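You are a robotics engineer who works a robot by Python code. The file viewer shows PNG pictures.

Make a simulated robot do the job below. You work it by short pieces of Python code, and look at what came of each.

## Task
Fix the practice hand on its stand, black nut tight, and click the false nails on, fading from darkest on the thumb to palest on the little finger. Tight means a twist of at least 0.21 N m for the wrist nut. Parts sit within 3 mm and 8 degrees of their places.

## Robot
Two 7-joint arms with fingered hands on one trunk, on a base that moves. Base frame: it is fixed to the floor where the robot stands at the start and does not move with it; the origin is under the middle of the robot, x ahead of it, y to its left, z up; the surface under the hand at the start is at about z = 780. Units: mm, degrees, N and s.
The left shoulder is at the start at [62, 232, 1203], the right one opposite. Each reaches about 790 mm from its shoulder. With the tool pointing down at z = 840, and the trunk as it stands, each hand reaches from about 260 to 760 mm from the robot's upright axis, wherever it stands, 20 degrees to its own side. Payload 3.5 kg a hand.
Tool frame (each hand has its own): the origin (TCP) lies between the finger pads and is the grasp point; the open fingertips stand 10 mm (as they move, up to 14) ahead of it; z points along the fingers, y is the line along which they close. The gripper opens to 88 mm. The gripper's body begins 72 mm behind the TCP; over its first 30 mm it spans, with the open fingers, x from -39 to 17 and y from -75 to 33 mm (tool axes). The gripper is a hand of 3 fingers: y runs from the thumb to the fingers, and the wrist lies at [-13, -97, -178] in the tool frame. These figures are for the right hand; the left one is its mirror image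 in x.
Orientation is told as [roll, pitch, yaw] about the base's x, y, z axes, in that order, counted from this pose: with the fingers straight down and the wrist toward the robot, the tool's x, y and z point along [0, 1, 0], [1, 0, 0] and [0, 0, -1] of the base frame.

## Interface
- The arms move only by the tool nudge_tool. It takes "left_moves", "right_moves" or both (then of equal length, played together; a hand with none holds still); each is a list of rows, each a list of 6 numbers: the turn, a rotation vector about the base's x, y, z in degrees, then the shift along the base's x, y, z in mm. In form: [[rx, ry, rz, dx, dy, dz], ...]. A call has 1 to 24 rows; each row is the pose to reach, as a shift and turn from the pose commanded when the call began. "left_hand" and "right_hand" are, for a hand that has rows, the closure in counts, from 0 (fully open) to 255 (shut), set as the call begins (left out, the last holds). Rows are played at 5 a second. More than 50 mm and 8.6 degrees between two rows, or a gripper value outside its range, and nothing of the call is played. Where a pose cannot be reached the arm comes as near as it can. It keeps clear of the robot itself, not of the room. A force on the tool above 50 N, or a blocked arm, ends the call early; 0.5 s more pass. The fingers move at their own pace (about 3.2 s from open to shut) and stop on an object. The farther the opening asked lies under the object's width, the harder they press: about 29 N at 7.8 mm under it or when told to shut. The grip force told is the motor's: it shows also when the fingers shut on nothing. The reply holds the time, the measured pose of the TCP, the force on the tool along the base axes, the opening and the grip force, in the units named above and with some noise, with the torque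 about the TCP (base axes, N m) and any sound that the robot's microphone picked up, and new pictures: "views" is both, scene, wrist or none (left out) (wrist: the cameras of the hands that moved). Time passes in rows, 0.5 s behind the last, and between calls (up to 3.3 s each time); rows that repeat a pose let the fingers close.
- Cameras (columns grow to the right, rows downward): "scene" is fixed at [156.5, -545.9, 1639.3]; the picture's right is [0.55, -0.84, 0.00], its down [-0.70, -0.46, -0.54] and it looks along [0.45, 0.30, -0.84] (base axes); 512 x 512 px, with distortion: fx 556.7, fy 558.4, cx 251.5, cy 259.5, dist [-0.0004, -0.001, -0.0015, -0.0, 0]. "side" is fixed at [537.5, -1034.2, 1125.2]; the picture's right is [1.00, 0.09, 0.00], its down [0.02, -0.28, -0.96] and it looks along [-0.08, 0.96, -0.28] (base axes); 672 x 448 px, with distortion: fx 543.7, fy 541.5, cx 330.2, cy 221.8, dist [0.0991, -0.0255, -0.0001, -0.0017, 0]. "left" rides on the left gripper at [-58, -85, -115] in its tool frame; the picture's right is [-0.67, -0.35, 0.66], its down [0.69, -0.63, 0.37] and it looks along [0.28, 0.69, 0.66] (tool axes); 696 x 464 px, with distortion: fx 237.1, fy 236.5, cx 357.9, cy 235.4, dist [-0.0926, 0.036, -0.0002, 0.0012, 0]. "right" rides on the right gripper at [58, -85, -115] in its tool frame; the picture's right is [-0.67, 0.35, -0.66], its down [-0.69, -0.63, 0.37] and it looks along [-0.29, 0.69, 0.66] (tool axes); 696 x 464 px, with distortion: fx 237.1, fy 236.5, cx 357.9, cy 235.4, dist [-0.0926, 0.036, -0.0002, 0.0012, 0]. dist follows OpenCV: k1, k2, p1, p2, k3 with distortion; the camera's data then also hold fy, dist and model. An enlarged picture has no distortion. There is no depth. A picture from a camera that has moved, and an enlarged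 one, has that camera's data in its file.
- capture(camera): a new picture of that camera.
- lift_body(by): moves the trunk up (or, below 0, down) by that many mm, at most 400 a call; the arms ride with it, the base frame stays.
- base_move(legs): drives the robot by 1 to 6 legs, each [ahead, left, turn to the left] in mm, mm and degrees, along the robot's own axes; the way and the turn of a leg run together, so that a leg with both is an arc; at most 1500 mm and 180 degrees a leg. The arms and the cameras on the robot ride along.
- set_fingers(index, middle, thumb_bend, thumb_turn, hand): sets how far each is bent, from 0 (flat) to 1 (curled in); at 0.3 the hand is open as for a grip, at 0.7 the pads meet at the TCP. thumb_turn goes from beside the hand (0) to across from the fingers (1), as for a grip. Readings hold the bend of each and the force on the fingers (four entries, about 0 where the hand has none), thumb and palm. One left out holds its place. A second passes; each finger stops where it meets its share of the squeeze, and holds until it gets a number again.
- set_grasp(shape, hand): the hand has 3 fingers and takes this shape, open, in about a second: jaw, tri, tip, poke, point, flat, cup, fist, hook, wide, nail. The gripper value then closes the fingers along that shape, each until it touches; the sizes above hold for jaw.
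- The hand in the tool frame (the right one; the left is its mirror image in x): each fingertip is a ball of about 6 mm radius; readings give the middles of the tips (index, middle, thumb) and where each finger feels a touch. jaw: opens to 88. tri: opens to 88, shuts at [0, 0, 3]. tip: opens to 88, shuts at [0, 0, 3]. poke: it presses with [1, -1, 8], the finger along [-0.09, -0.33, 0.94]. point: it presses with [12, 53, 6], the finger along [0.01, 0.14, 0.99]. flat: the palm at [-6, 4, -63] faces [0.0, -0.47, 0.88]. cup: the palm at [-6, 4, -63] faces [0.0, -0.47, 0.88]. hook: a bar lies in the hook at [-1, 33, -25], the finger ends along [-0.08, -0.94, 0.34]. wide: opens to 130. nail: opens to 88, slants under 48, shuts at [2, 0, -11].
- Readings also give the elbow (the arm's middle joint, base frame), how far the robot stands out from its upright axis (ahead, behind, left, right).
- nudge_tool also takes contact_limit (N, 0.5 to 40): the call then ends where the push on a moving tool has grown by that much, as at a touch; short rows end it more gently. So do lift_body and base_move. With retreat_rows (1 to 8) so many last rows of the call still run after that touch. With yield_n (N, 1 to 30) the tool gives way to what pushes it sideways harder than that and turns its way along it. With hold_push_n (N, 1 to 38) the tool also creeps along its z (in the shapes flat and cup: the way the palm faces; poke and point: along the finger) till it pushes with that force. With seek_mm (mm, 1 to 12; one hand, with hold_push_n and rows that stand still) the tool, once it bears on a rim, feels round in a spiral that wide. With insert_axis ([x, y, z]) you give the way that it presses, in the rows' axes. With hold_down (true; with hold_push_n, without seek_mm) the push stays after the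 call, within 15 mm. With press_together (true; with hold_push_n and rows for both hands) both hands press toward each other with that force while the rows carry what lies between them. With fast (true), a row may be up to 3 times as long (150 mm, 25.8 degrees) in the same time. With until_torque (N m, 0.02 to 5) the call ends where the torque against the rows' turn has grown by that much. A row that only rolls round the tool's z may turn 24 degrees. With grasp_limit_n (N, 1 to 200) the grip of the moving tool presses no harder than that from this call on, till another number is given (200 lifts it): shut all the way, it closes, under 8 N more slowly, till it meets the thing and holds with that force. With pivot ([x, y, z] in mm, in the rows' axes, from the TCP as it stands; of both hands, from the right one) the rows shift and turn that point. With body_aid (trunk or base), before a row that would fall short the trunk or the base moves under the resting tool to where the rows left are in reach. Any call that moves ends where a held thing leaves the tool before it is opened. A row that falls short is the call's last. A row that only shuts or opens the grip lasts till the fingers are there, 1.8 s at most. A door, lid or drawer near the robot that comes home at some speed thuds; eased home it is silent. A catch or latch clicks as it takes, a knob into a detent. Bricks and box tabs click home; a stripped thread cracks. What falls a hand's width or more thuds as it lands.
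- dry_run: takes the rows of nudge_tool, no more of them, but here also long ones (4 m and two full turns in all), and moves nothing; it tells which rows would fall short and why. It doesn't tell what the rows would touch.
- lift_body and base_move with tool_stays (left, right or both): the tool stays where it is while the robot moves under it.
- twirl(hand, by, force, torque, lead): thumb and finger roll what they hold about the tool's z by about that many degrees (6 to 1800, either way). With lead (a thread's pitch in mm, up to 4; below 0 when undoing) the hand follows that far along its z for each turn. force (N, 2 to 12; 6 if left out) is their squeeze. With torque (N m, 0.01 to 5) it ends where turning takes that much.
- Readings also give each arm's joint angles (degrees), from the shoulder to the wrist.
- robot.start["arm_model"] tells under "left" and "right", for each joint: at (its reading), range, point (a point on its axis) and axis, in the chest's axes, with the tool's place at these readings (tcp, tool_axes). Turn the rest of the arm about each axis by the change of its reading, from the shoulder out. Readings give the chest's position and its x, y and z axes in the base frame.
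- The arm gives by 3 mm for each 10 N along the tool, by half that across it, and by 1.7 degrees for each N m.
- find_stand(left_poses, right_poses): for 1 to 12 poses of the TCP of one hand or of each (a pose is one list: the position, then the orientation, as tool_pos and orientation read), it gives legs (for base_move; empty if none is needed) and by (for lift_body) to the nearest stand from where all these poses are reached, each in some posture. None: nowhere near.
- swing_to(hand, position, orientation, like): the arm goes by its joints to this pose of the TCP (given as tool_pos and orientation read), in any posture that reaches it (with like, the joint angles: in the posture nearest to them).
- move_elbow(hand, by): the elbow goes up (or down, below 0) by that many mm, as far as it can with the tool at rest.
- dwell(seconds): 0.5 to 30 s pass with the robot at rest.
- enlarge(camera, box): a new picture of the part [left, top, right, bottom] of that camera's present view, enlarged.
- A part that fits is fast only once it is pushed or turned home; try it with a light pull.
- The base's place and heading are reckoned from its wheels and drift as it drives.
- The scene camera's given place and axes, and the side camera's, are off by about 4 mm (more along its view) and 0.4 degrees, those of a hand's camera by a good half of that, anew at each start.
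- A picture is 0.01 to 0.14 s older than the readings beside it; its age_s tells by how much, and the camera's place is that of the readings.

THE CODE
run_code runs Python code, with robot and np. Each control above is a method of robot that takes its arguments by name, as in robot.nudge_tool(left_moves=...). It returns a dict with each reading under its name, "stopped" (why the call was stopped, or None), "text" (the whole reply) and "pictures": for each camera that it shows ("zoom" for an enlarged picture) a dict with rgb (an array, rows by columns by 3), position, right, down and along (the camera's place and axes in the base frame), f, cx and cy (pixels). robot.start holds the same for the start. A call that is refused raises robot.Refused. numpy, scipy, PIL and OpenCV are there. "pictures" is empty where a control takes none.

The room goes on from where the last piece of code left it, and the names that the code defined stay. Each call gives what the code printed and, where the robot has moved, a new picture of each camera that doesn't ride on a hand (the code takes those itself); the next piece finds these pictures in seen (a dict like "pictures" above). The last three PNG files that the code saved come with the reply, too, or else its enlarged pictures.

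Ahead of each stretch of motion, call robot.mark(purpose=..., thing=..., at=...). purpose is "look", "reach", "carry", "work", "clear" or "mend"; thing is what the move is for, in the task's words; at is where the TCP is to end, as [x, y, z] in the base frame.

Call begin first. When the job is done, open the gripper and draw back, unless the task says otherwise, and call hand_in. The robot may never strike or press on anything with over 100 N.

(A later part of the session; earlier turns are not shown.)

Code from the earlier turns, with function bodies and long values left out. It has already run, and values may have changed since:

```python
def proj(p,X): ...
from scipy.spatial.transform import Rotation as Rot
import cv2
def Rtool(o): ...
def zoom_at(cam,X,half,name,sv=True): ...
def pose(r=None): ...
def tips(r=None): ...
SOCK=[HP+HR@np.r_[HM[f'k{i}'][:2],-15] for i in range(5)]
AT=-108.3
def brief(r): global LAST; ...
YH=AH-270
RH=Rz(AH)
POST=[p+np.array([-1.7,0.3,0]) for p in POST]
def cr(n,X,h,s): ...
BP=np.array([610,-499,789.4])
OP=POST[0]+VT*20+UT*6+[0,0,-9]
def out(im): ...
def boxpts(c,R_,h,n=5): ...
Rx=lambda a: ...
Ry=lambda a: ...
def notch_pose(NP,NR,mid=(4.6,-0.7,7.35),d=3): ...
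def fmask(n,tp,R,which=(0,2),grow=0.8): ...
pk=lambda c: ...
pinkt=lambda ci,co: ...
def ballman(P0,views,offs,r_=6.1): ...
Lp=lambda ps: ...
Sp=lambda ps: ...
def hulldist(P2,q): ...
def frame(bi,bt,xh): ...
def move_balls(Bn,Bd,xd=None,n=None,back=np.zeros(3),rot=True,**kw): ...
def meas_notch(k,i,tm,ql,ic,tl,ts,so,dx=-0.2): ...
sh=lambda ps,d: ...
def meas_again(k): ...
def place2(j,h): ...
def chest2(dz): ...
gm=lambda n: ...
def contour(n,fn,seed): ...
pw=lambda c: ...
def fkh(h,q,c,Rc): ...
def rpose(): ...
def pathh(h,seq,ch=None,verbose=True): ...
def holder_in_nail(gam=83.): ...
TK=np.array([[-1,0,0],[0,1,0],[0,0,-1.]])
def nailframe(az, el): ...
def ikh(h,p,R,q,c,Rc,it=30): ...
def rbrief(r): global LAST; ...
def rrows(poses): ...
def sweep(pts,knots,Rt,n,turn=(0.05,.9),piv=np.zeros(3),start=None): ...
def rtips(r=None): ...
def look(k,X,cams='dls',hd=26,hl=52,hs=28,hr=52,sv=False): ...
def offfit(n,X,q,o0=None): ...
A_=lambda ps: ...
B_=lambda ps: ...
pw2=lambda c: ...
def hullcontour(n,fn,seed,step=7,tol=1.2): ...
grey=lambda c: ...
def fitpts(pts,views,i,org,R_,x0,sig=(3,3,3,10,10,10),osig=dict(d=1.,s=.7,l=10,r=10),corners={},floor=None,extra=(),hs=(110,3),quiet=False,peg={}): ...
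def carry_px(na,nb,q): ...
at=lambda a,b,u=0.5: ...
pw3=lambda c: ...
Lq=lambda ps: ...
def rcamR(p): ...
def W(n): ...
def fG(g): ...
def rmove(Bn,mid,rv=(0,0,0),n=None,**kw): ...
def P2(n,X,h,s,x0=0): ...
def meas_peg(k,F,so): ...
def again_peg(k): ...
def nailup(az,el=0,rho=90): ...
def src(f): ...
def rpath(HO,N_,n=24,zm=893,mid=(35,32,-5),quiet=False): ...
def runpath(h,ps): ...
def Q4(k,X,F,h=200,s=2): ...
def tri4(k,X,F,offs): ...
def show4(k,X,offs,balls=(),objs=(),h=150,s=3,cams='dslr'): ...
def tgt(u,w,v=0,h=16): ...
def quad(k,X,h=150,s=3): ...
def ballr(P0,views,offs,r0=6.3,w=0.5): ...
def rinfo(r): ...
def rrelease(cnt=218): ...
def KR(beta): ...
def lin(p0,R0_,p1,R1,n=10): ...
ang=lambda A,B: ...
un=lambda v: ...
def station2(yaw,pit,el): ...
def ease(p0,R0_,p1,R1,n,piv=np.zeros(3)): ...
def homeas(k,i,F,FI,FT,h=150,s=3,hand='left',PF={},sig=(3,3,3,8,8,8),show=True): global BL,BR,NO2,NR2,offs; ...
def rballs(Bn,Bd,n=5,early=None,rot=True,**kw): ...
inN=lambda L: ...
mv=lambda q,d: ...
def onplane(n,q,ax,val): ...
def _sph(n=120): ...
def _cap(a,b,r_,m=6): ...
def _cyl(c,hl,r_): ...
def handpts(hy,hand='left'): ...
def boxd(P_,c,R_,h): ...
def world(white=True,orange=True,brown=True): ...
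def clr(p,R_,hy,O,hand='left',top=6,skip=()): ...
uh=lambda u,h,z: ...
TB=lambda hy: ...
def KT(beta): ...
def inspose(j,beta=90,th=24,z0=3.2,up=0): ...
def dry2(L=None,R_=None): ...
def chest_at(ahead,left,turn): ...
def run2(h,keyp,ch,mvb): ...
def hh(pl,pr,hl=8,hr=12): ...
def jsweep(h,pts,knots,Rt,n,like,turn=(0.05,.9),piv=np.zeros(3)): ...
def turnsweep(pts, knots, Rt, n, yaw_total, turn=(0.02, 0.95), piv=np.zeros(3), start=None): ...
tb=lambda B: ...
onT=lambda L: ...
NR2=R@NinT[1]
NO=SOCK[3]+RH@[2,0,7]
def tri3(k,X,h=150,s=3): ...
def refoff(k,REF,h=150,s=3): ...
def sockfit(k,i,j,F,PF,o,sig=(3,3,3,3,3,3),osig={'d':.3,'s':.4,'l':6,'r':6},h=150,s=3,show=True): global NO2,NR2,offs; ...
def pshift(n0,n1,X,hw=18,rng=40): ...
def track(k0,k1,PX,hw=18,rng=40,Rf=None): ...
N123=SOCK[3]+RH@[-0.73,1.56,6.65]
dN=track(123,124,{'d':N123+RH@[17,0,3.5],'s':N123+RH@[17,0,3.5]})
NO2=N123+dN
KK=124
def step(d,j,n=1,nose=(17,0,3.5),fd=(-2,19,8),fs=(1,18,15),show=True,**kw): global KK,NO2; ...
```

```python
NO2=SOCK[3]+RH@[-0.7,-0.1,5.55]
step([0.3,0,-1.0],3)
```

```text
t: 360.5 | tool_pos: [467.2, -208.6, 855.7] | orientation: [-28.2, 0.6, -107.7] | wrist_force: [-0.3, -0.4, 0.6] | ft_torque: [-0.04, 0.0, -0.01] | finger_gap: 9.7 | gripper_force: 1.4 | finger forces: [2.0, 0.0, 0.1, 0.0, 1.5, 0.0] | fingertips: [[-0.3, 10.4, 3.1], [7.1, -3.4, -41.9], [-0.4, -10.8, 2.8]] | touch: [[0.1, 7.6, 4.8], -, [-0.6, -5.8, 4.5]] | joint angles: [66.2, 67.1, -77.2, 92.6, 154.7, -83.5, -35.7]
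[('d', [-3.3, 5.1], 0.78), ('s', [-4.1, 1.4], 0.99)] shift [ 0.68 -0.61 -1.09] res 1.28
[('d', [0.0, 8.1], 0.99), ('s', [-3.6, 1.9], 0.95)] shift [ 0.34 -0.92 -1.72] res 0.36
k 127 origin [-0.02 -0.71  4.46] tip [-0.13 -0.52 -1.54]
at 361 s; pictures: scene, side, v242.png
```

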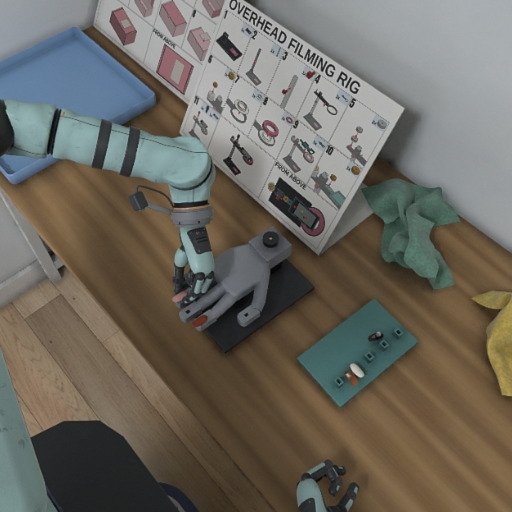

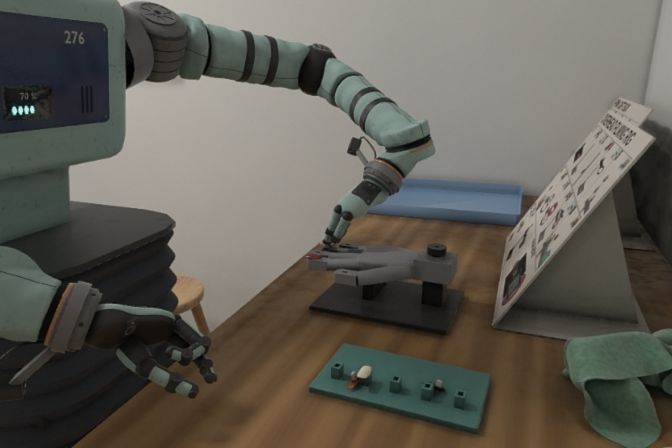

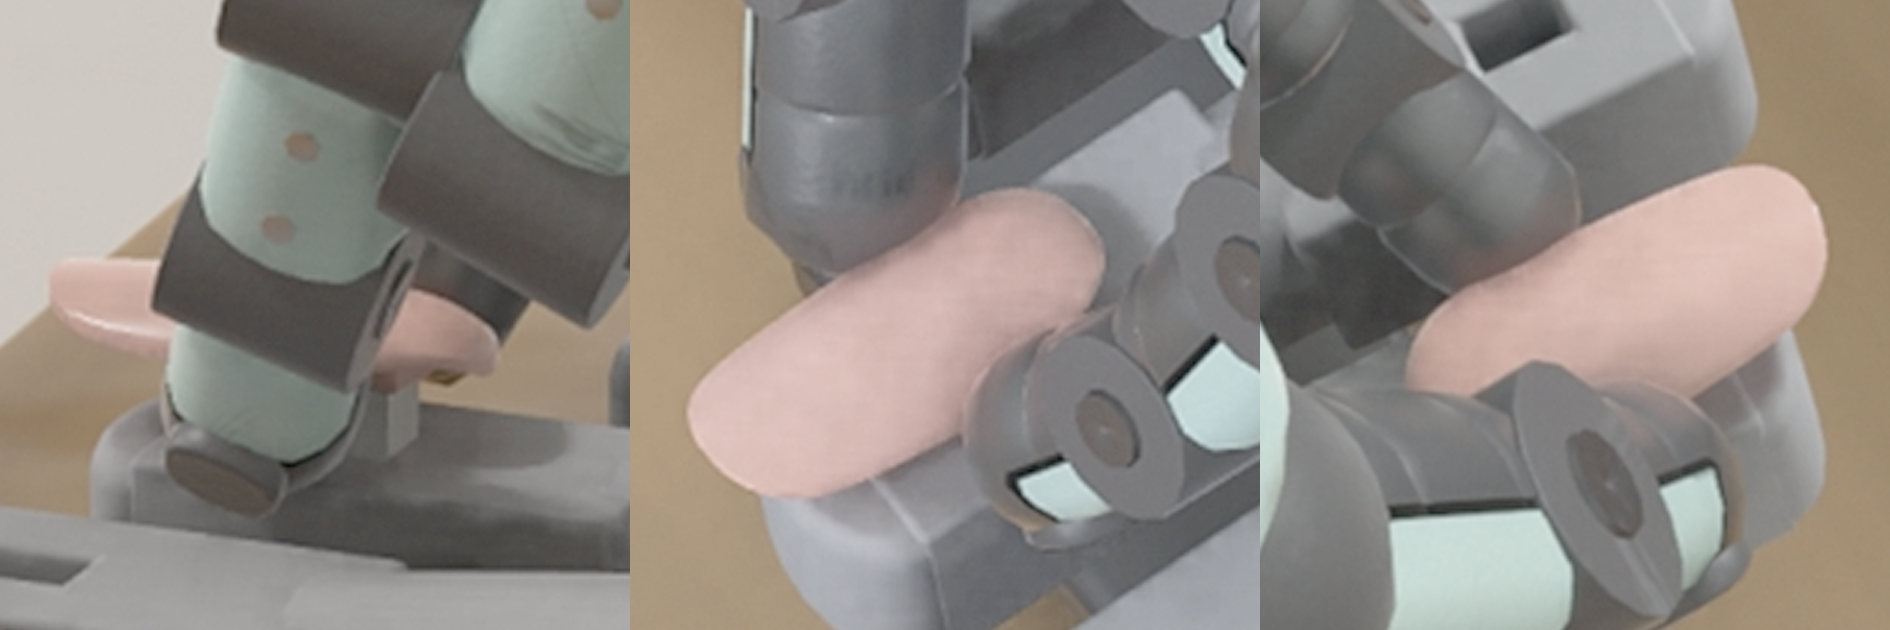

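```python
NO2=SOCK[3]+RH@[-0.35,-0.8,3.9]
step([0.05,0.35,-0.6],3)
```

```text
t: 360.8 | tool_pos: [467.2, -208.6, 855.7] | orientation: [-28.2, 0.6, -107.7] | wrist_force: [-0.5, 0.4, -0.4] | ft_torque: [0.0, -0.03, -0.01] | finger_gap: 9.7 | gripper_force: 1.2 | finger forces: [2.0, 0.1, 0.0, 0.1, 1.7, 0.0] | fingertips: [[-0.3, 10.4, 3.1], [7.1, -3.4, -41.9], [-0.4, -10.8, 2.8]] | touch: [[0.4, 7.4, 4.0], -, [-0.5, -5.5, 4.5]] | joint angles: [66.2, 67.1, -77.2, 92.6, 154.7, -83.5, -35.7]
[('d', [-0.8, 0.9], 0.99), ('s', [0.3, 0.5], 0.99)] shift [ 0.04  0.11 -0.1 ] res 0.33
[('d', [0.1, 1.0], 1.0), ('s', [0.2, 0.5], 0.96)] shift [-0.01  0.01 -0.17] res 0.04
k 128 origin [-0.31 -0.69  3.8 ] tip [-0.41 -0.49 -2.2 ]
at 361 s; pictures: scene, side, v243.png
```

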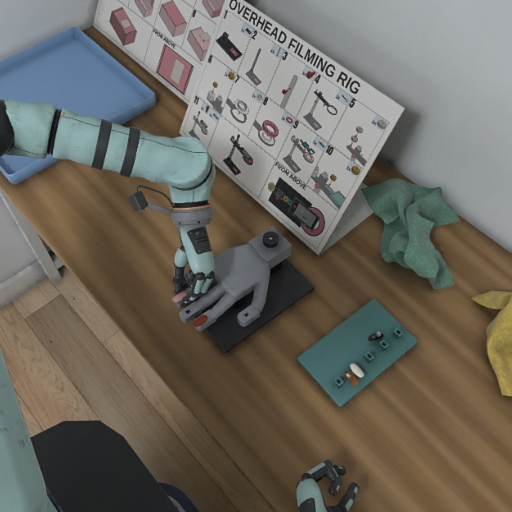

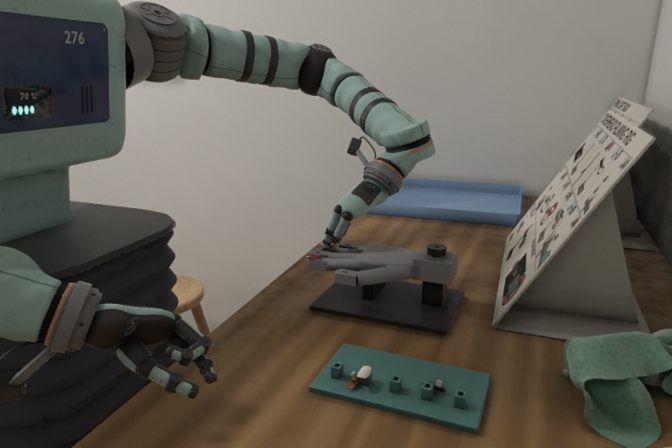

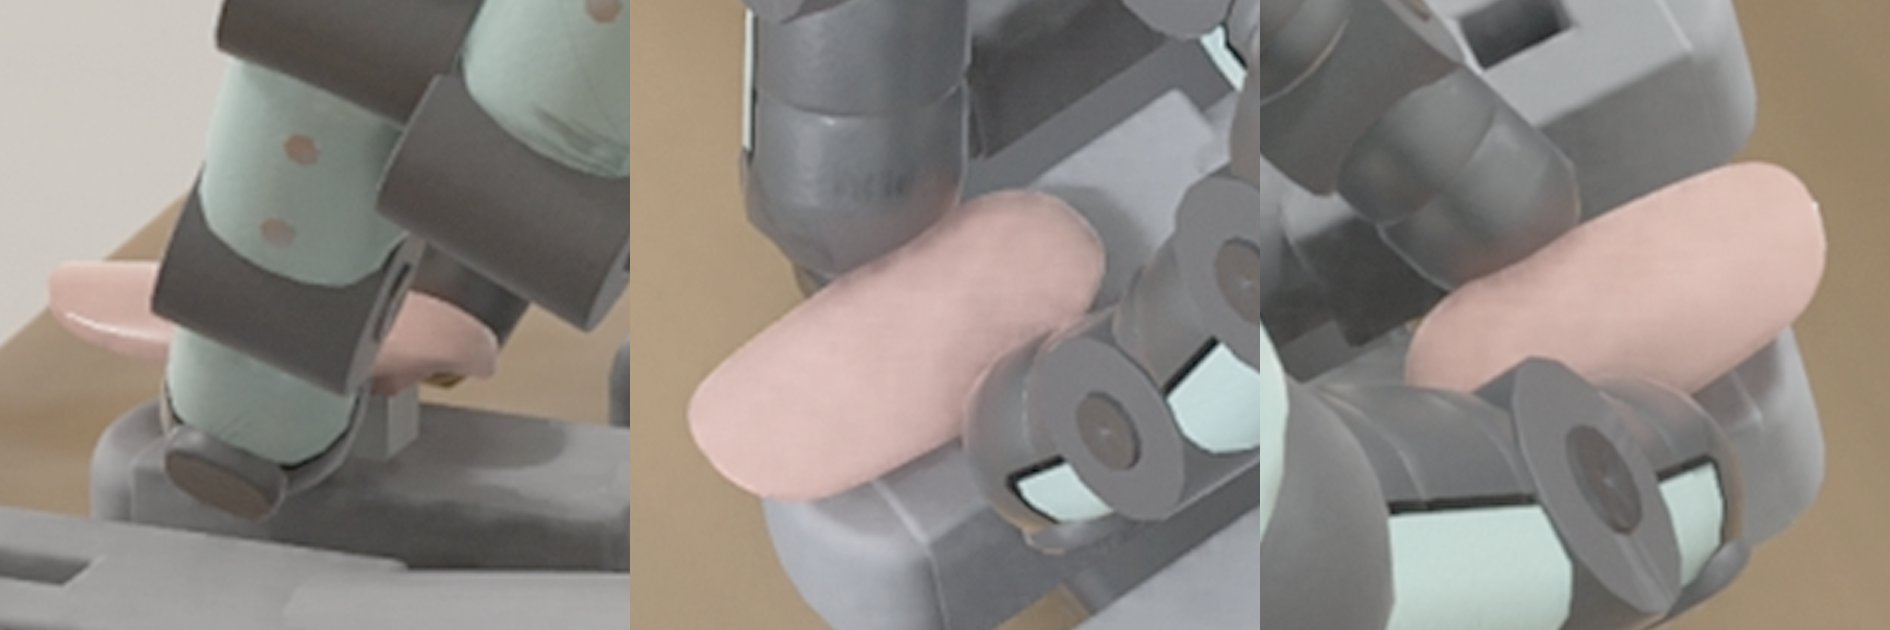

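```python
p,R=pose();bt=np.array([0.3,0.3,4.7]);Rv=Rtool([0,0,YH]);rv=Rot.from_matrix(Rv@R.T).as_rotvec()
def prow(f,d): 
    dR=Rot.from_rotvec(rv*f).as_matrix();return np.r_[np.degrees(rv*f),RH@np.array(d,float)+R@bt-dR@R@bt].round(3).tolist()
rows=[[0]*6,[0]*6,prow(0,[0,0,3]),prow(.15,[0,0,7.5]),prow(.42,[0,.3,11]),prow(.7,[0,.6,12.5]),prow(.9,[0,.8,13]),prow(1,[0,.8,13])]
robot.mark(purpose='clear',thing='pink false nail',at=(p+rows[-1][3:]).round(1).tolist())
r=robot.nudge_tool(left_moves=rows,left_hand=207);brief(r)
KK=129;look(129,NO,'dls',hd=24,hs=28,hl=60);tri3(129,NO)
```

```text
t: 363.6 | tool_pos: [465.8, -208.0, 869.8] | orientation: [0.2, -0.1, -107.9] | wrist_force: [-0.3, 0.0, -0.2] | ft_torque: [0.0, -0.02, -0.02] | finger_gap: 14.3 | gripper_force: 0.1 | finger forces: [0.0, 0.0, 0.1, 0.0, 0.0, 0.0] | fingertips: [[-0.2, 14.3, 3.4], [6.6, -3.1, -40.6], [1.4, -14.4, 3.7]] | joint angles: [58.0, 80.8, -68.3, 116.6, 127.4, -55.0, -45.3]
at 364 s; pictures: scene, side, v244.png
```

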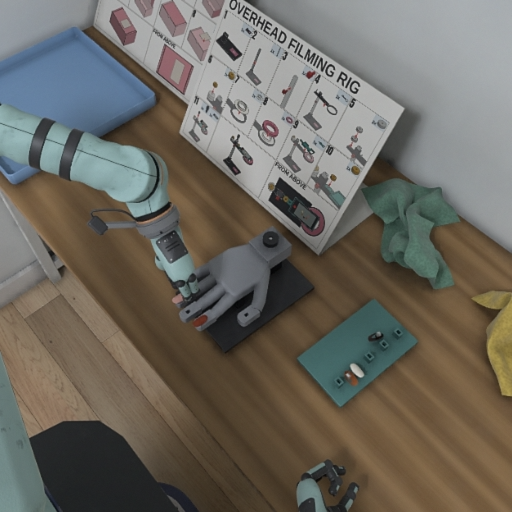

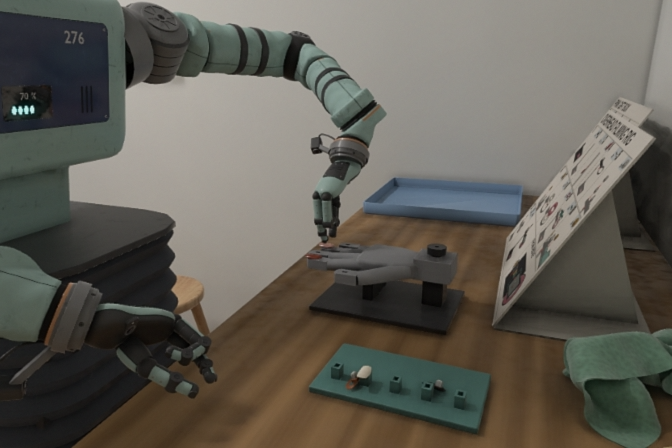

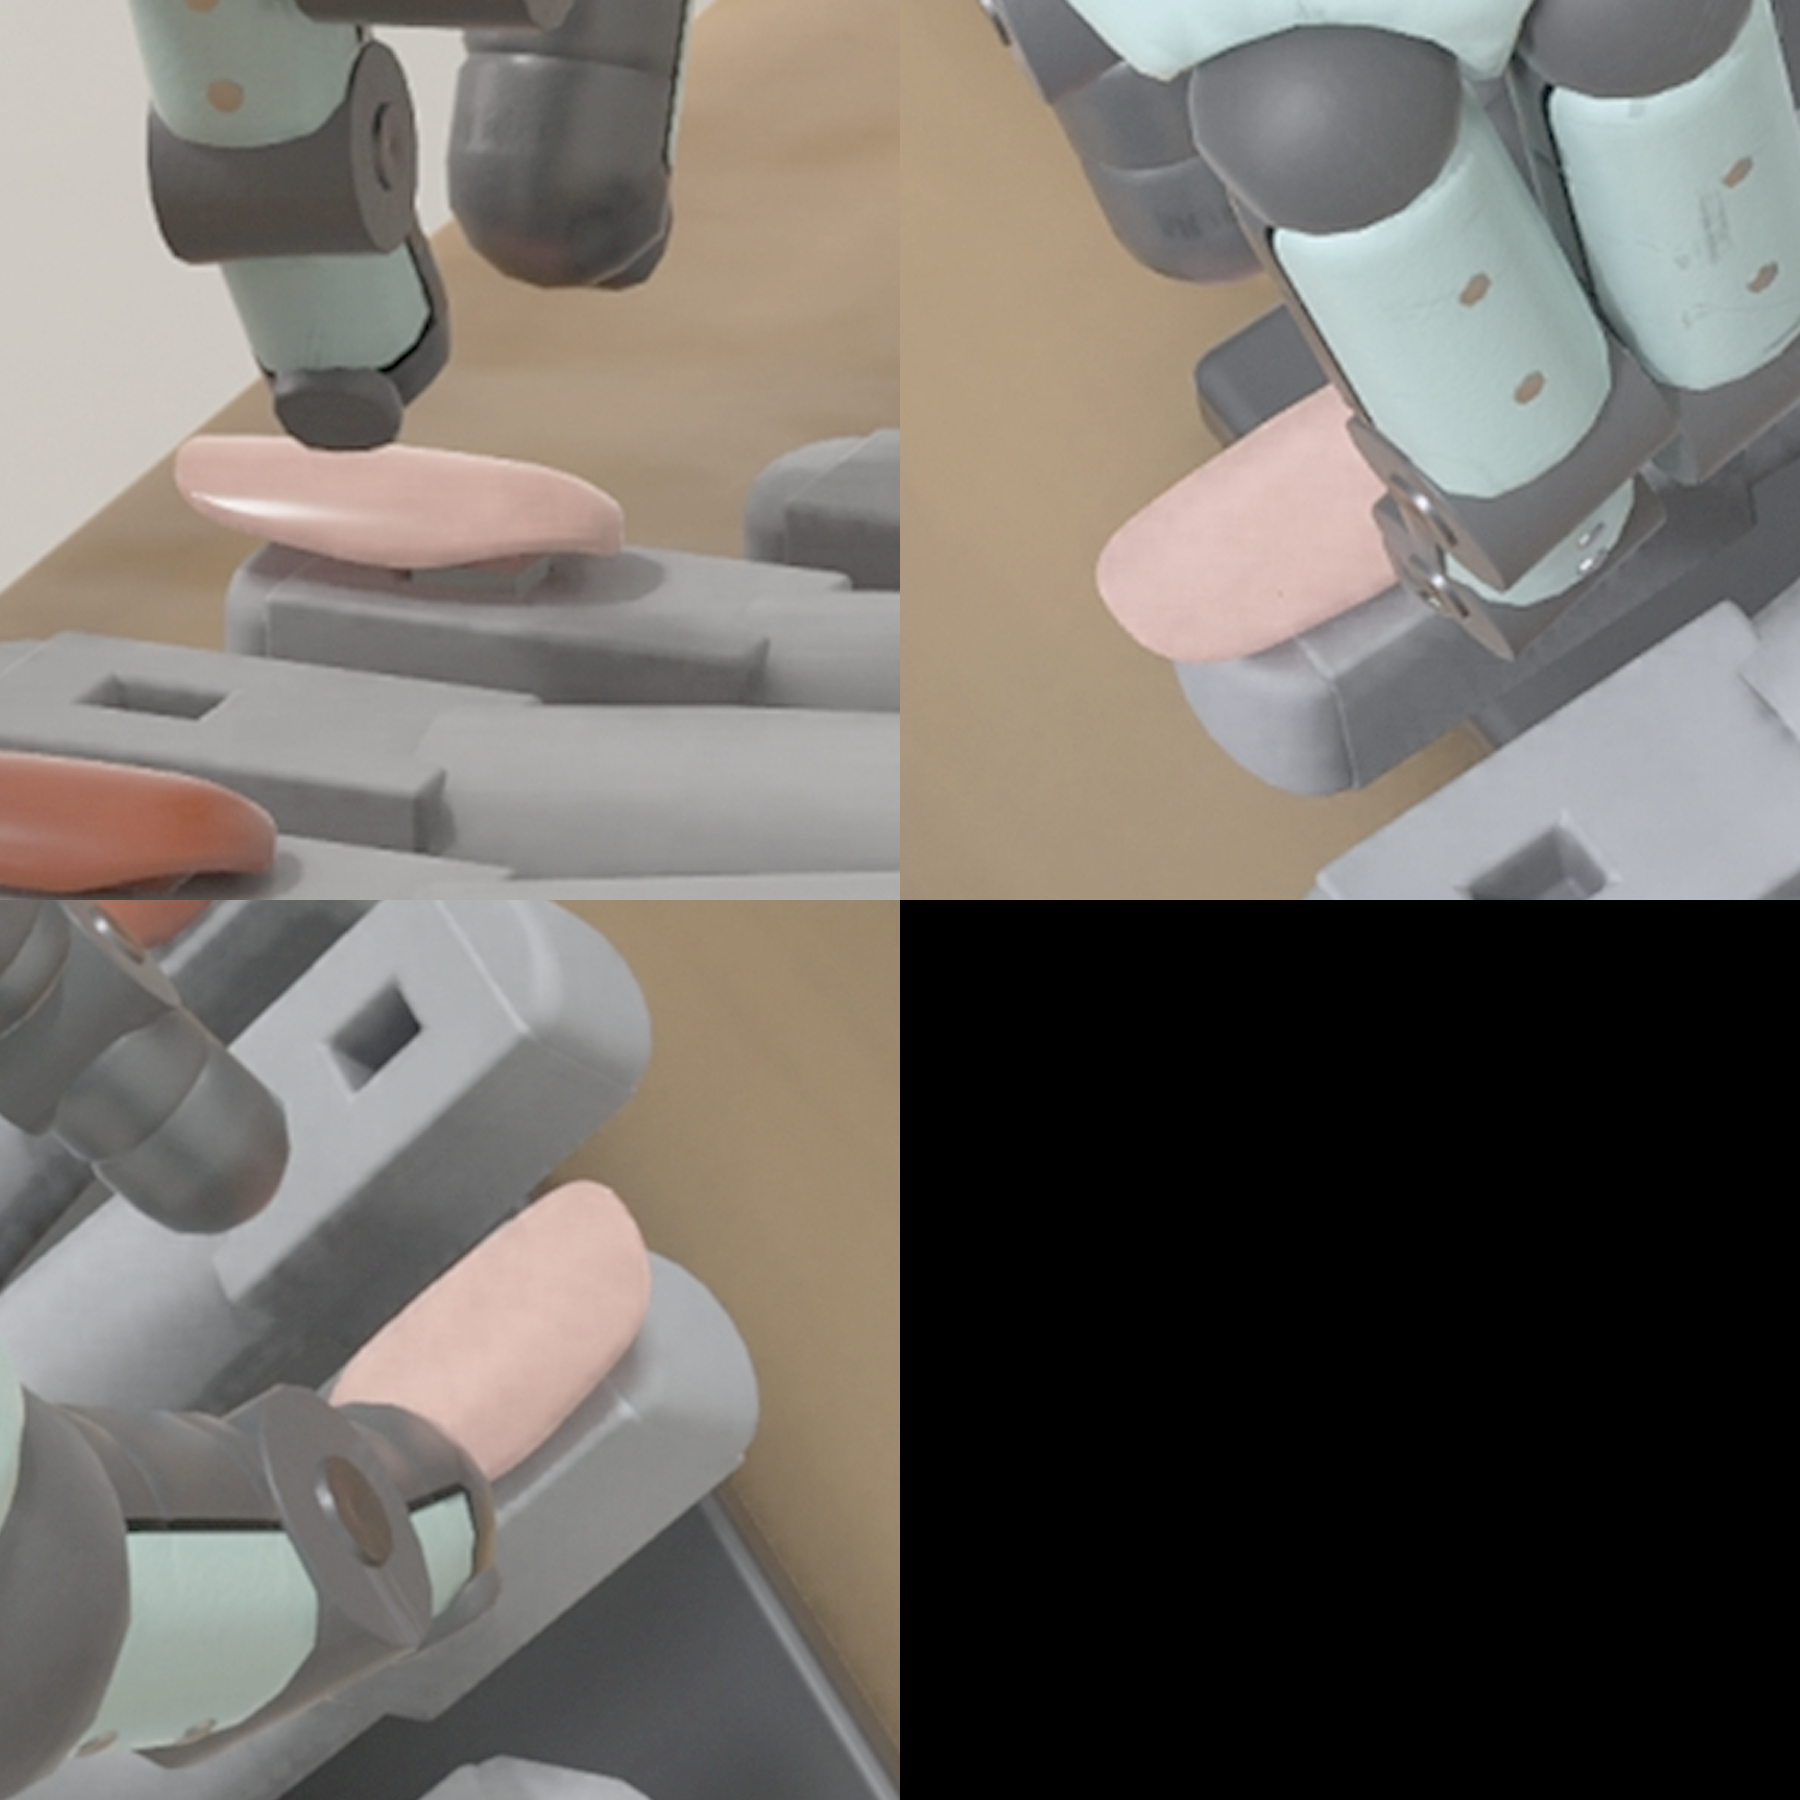

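```python
p,R=pose();print((tips()-SOCK[3])@RH);d=RH@[-0.8,0,0]
robot.mark(purpose='work',thing='pink false nail',at=(p+d+[0,0,-12]).round(1).tolist())
r=robot.nudge_tool(left_moves=[[0,0,0,float(d[0]),float(d[1]),-z] for z in(0.5,1.2,2,3,4.2,5.4,6.5,7.5,8.5,9.5,10.5,11.5,12.5,13.5)],left_hand=255,grasp_limit_n=6,contact_limit=10);brief(r)
KK=130;look(130,NO,'dls',hd=24,hs=28,hl=60);tri3(130,NO)
```

```text
[[ -0.03  15.46  20.28]
 [ -6.62  -2.09  64.25]
 [ -1.53 -13.24  19.9 ]]
t: 367.8 | tool_pos: [464.7, -208.7, 859.7] | orientation: [0.1, -0.1, -107.9] | wrist_force: [0.5, 0.2, 3.1] | ft_torque: [0.04, 0.0, -0.01] | finger_gap: 0.2 | gripper_force: 5.7 | finger forces: [0.1, 0.0, 0.0, 0.1, 0.2, 0.1] | fingertips: [[-1.2, 3.6, 3.6], [6.9, -2.7, -44.3], [0.1, -4.1, 3.2]] | joint angles: [56.9, 79.8, -68.5, 115.6, 126.4, -54.4, -46.0] | heard: snap | stopped in row 14 (left hand): the force on the tool changed by as much as was asked; the commanded pose now lies on the row's line, as far along as the tool got
at 368 s; pictures: scene, side, v245.png
```

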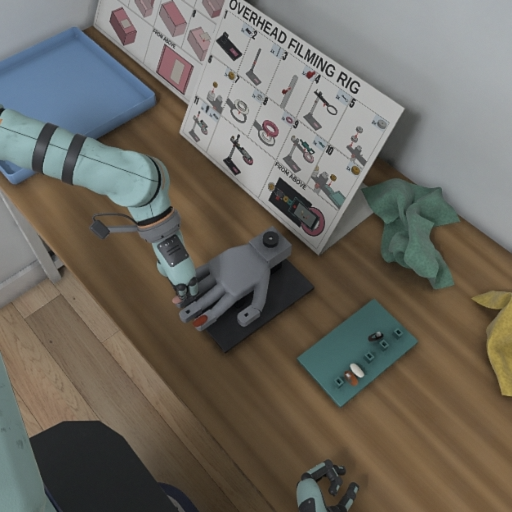

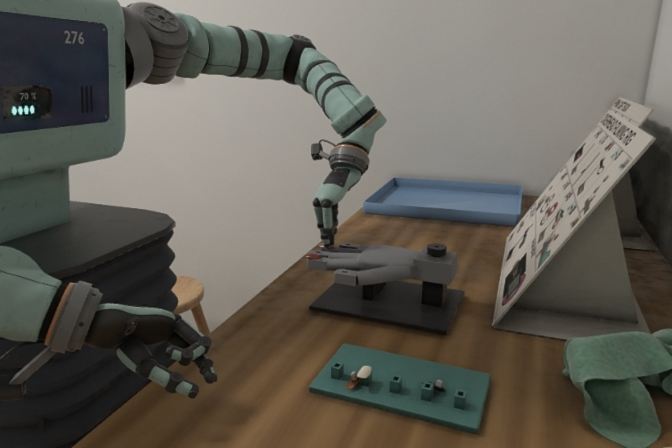

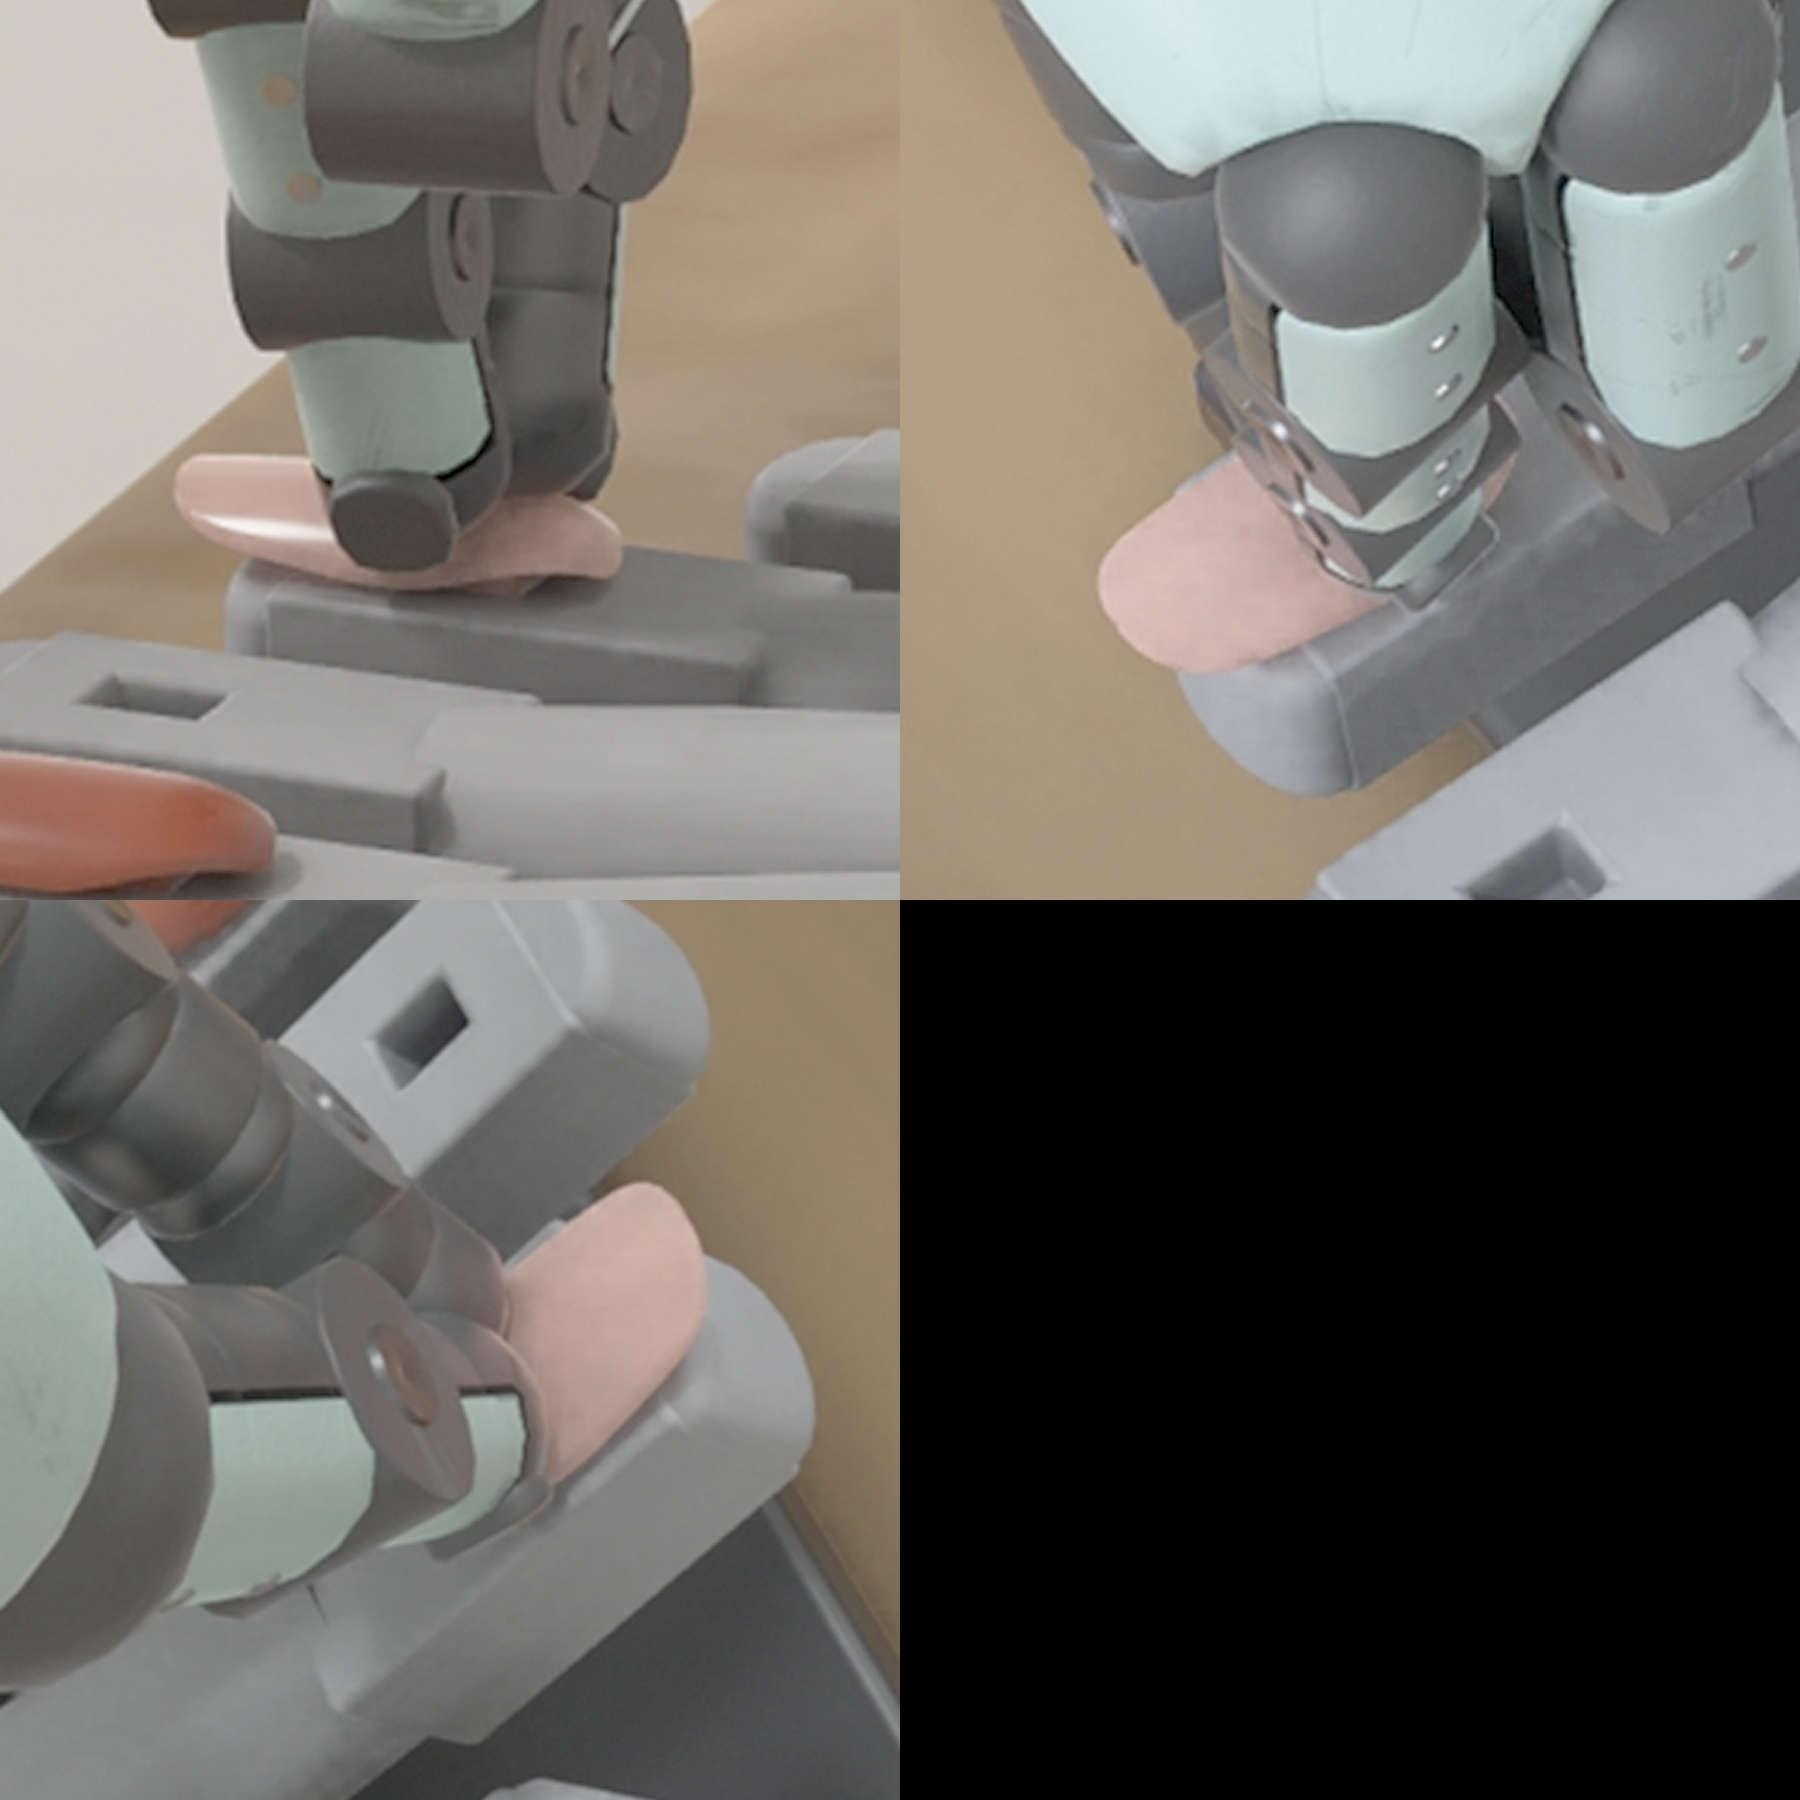

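```python
print(POST,BP,OP,AT)
XO=(POST[0]+POST[1])/2+[0,0,-6];XB=np.array([610,-499,790.])
look(131,XO,'ds',hd=26,hs=28);look(132,XB,'ds',hd=26,hs=28)
out(np.vstack([np.hstack([cr(f'{c}{k}_n',X,200,2) for c in 'ds']) for k,X in((131,XO),(132,XB))]))
zoom_at('scene',np.array([580,-490,785.]),90,'s133_n');zoom_at('right',np.array([580,-510,790.]),40,'r133_n')
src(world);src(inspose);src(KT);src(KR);print(TK)
```

```text
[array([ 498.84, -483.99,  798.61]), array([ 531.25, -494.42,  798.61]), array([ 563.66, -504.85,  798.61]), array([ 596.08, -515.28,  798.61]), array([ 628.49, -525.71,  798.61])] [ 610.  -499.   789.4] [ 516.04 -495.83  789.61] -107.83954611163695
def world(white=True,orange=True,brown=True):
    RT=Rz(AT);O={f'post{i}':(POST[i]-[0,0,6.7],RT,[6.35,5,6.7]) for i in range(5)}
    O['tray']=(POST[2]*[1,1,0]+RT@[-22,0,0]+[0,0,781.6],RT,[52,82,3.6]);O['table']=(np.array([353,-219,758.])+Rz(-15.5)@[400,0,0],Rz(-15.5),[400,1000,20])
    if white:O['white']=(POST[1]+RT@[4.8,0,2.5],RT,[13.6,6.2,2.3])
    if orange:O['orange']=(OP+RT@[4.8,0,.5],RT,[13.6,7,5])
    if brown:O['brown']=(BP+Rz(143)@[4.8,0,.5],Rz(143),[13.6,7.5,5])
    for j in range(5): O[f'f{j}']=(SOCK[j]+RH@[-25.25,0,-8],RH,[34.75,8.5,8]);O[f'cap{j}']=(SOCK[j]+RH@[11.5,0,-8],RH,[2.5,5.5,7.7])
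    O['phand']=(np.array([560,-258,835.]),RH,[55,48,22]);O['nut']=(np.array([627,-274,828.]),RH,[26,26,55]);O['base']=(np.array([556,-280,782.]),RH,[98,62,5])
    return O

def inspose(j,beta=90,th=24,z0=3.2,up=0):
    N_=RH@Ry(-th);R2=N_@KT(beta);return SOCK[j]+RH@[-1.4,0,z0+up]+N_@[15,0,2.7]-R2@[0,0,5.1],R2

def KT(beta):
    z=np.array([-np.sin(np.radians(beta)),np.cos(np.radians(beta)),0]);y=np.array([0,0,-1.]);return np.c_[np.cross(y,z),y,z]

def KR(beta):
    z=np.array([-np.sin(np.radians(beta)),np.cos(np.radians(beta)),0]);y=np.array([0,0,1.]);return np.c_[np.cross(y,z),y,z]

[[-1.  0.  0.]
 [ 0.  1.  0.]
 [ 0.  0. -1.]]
at 368 s; pictures: v246.png, s133_n.png, r133_n.png
```

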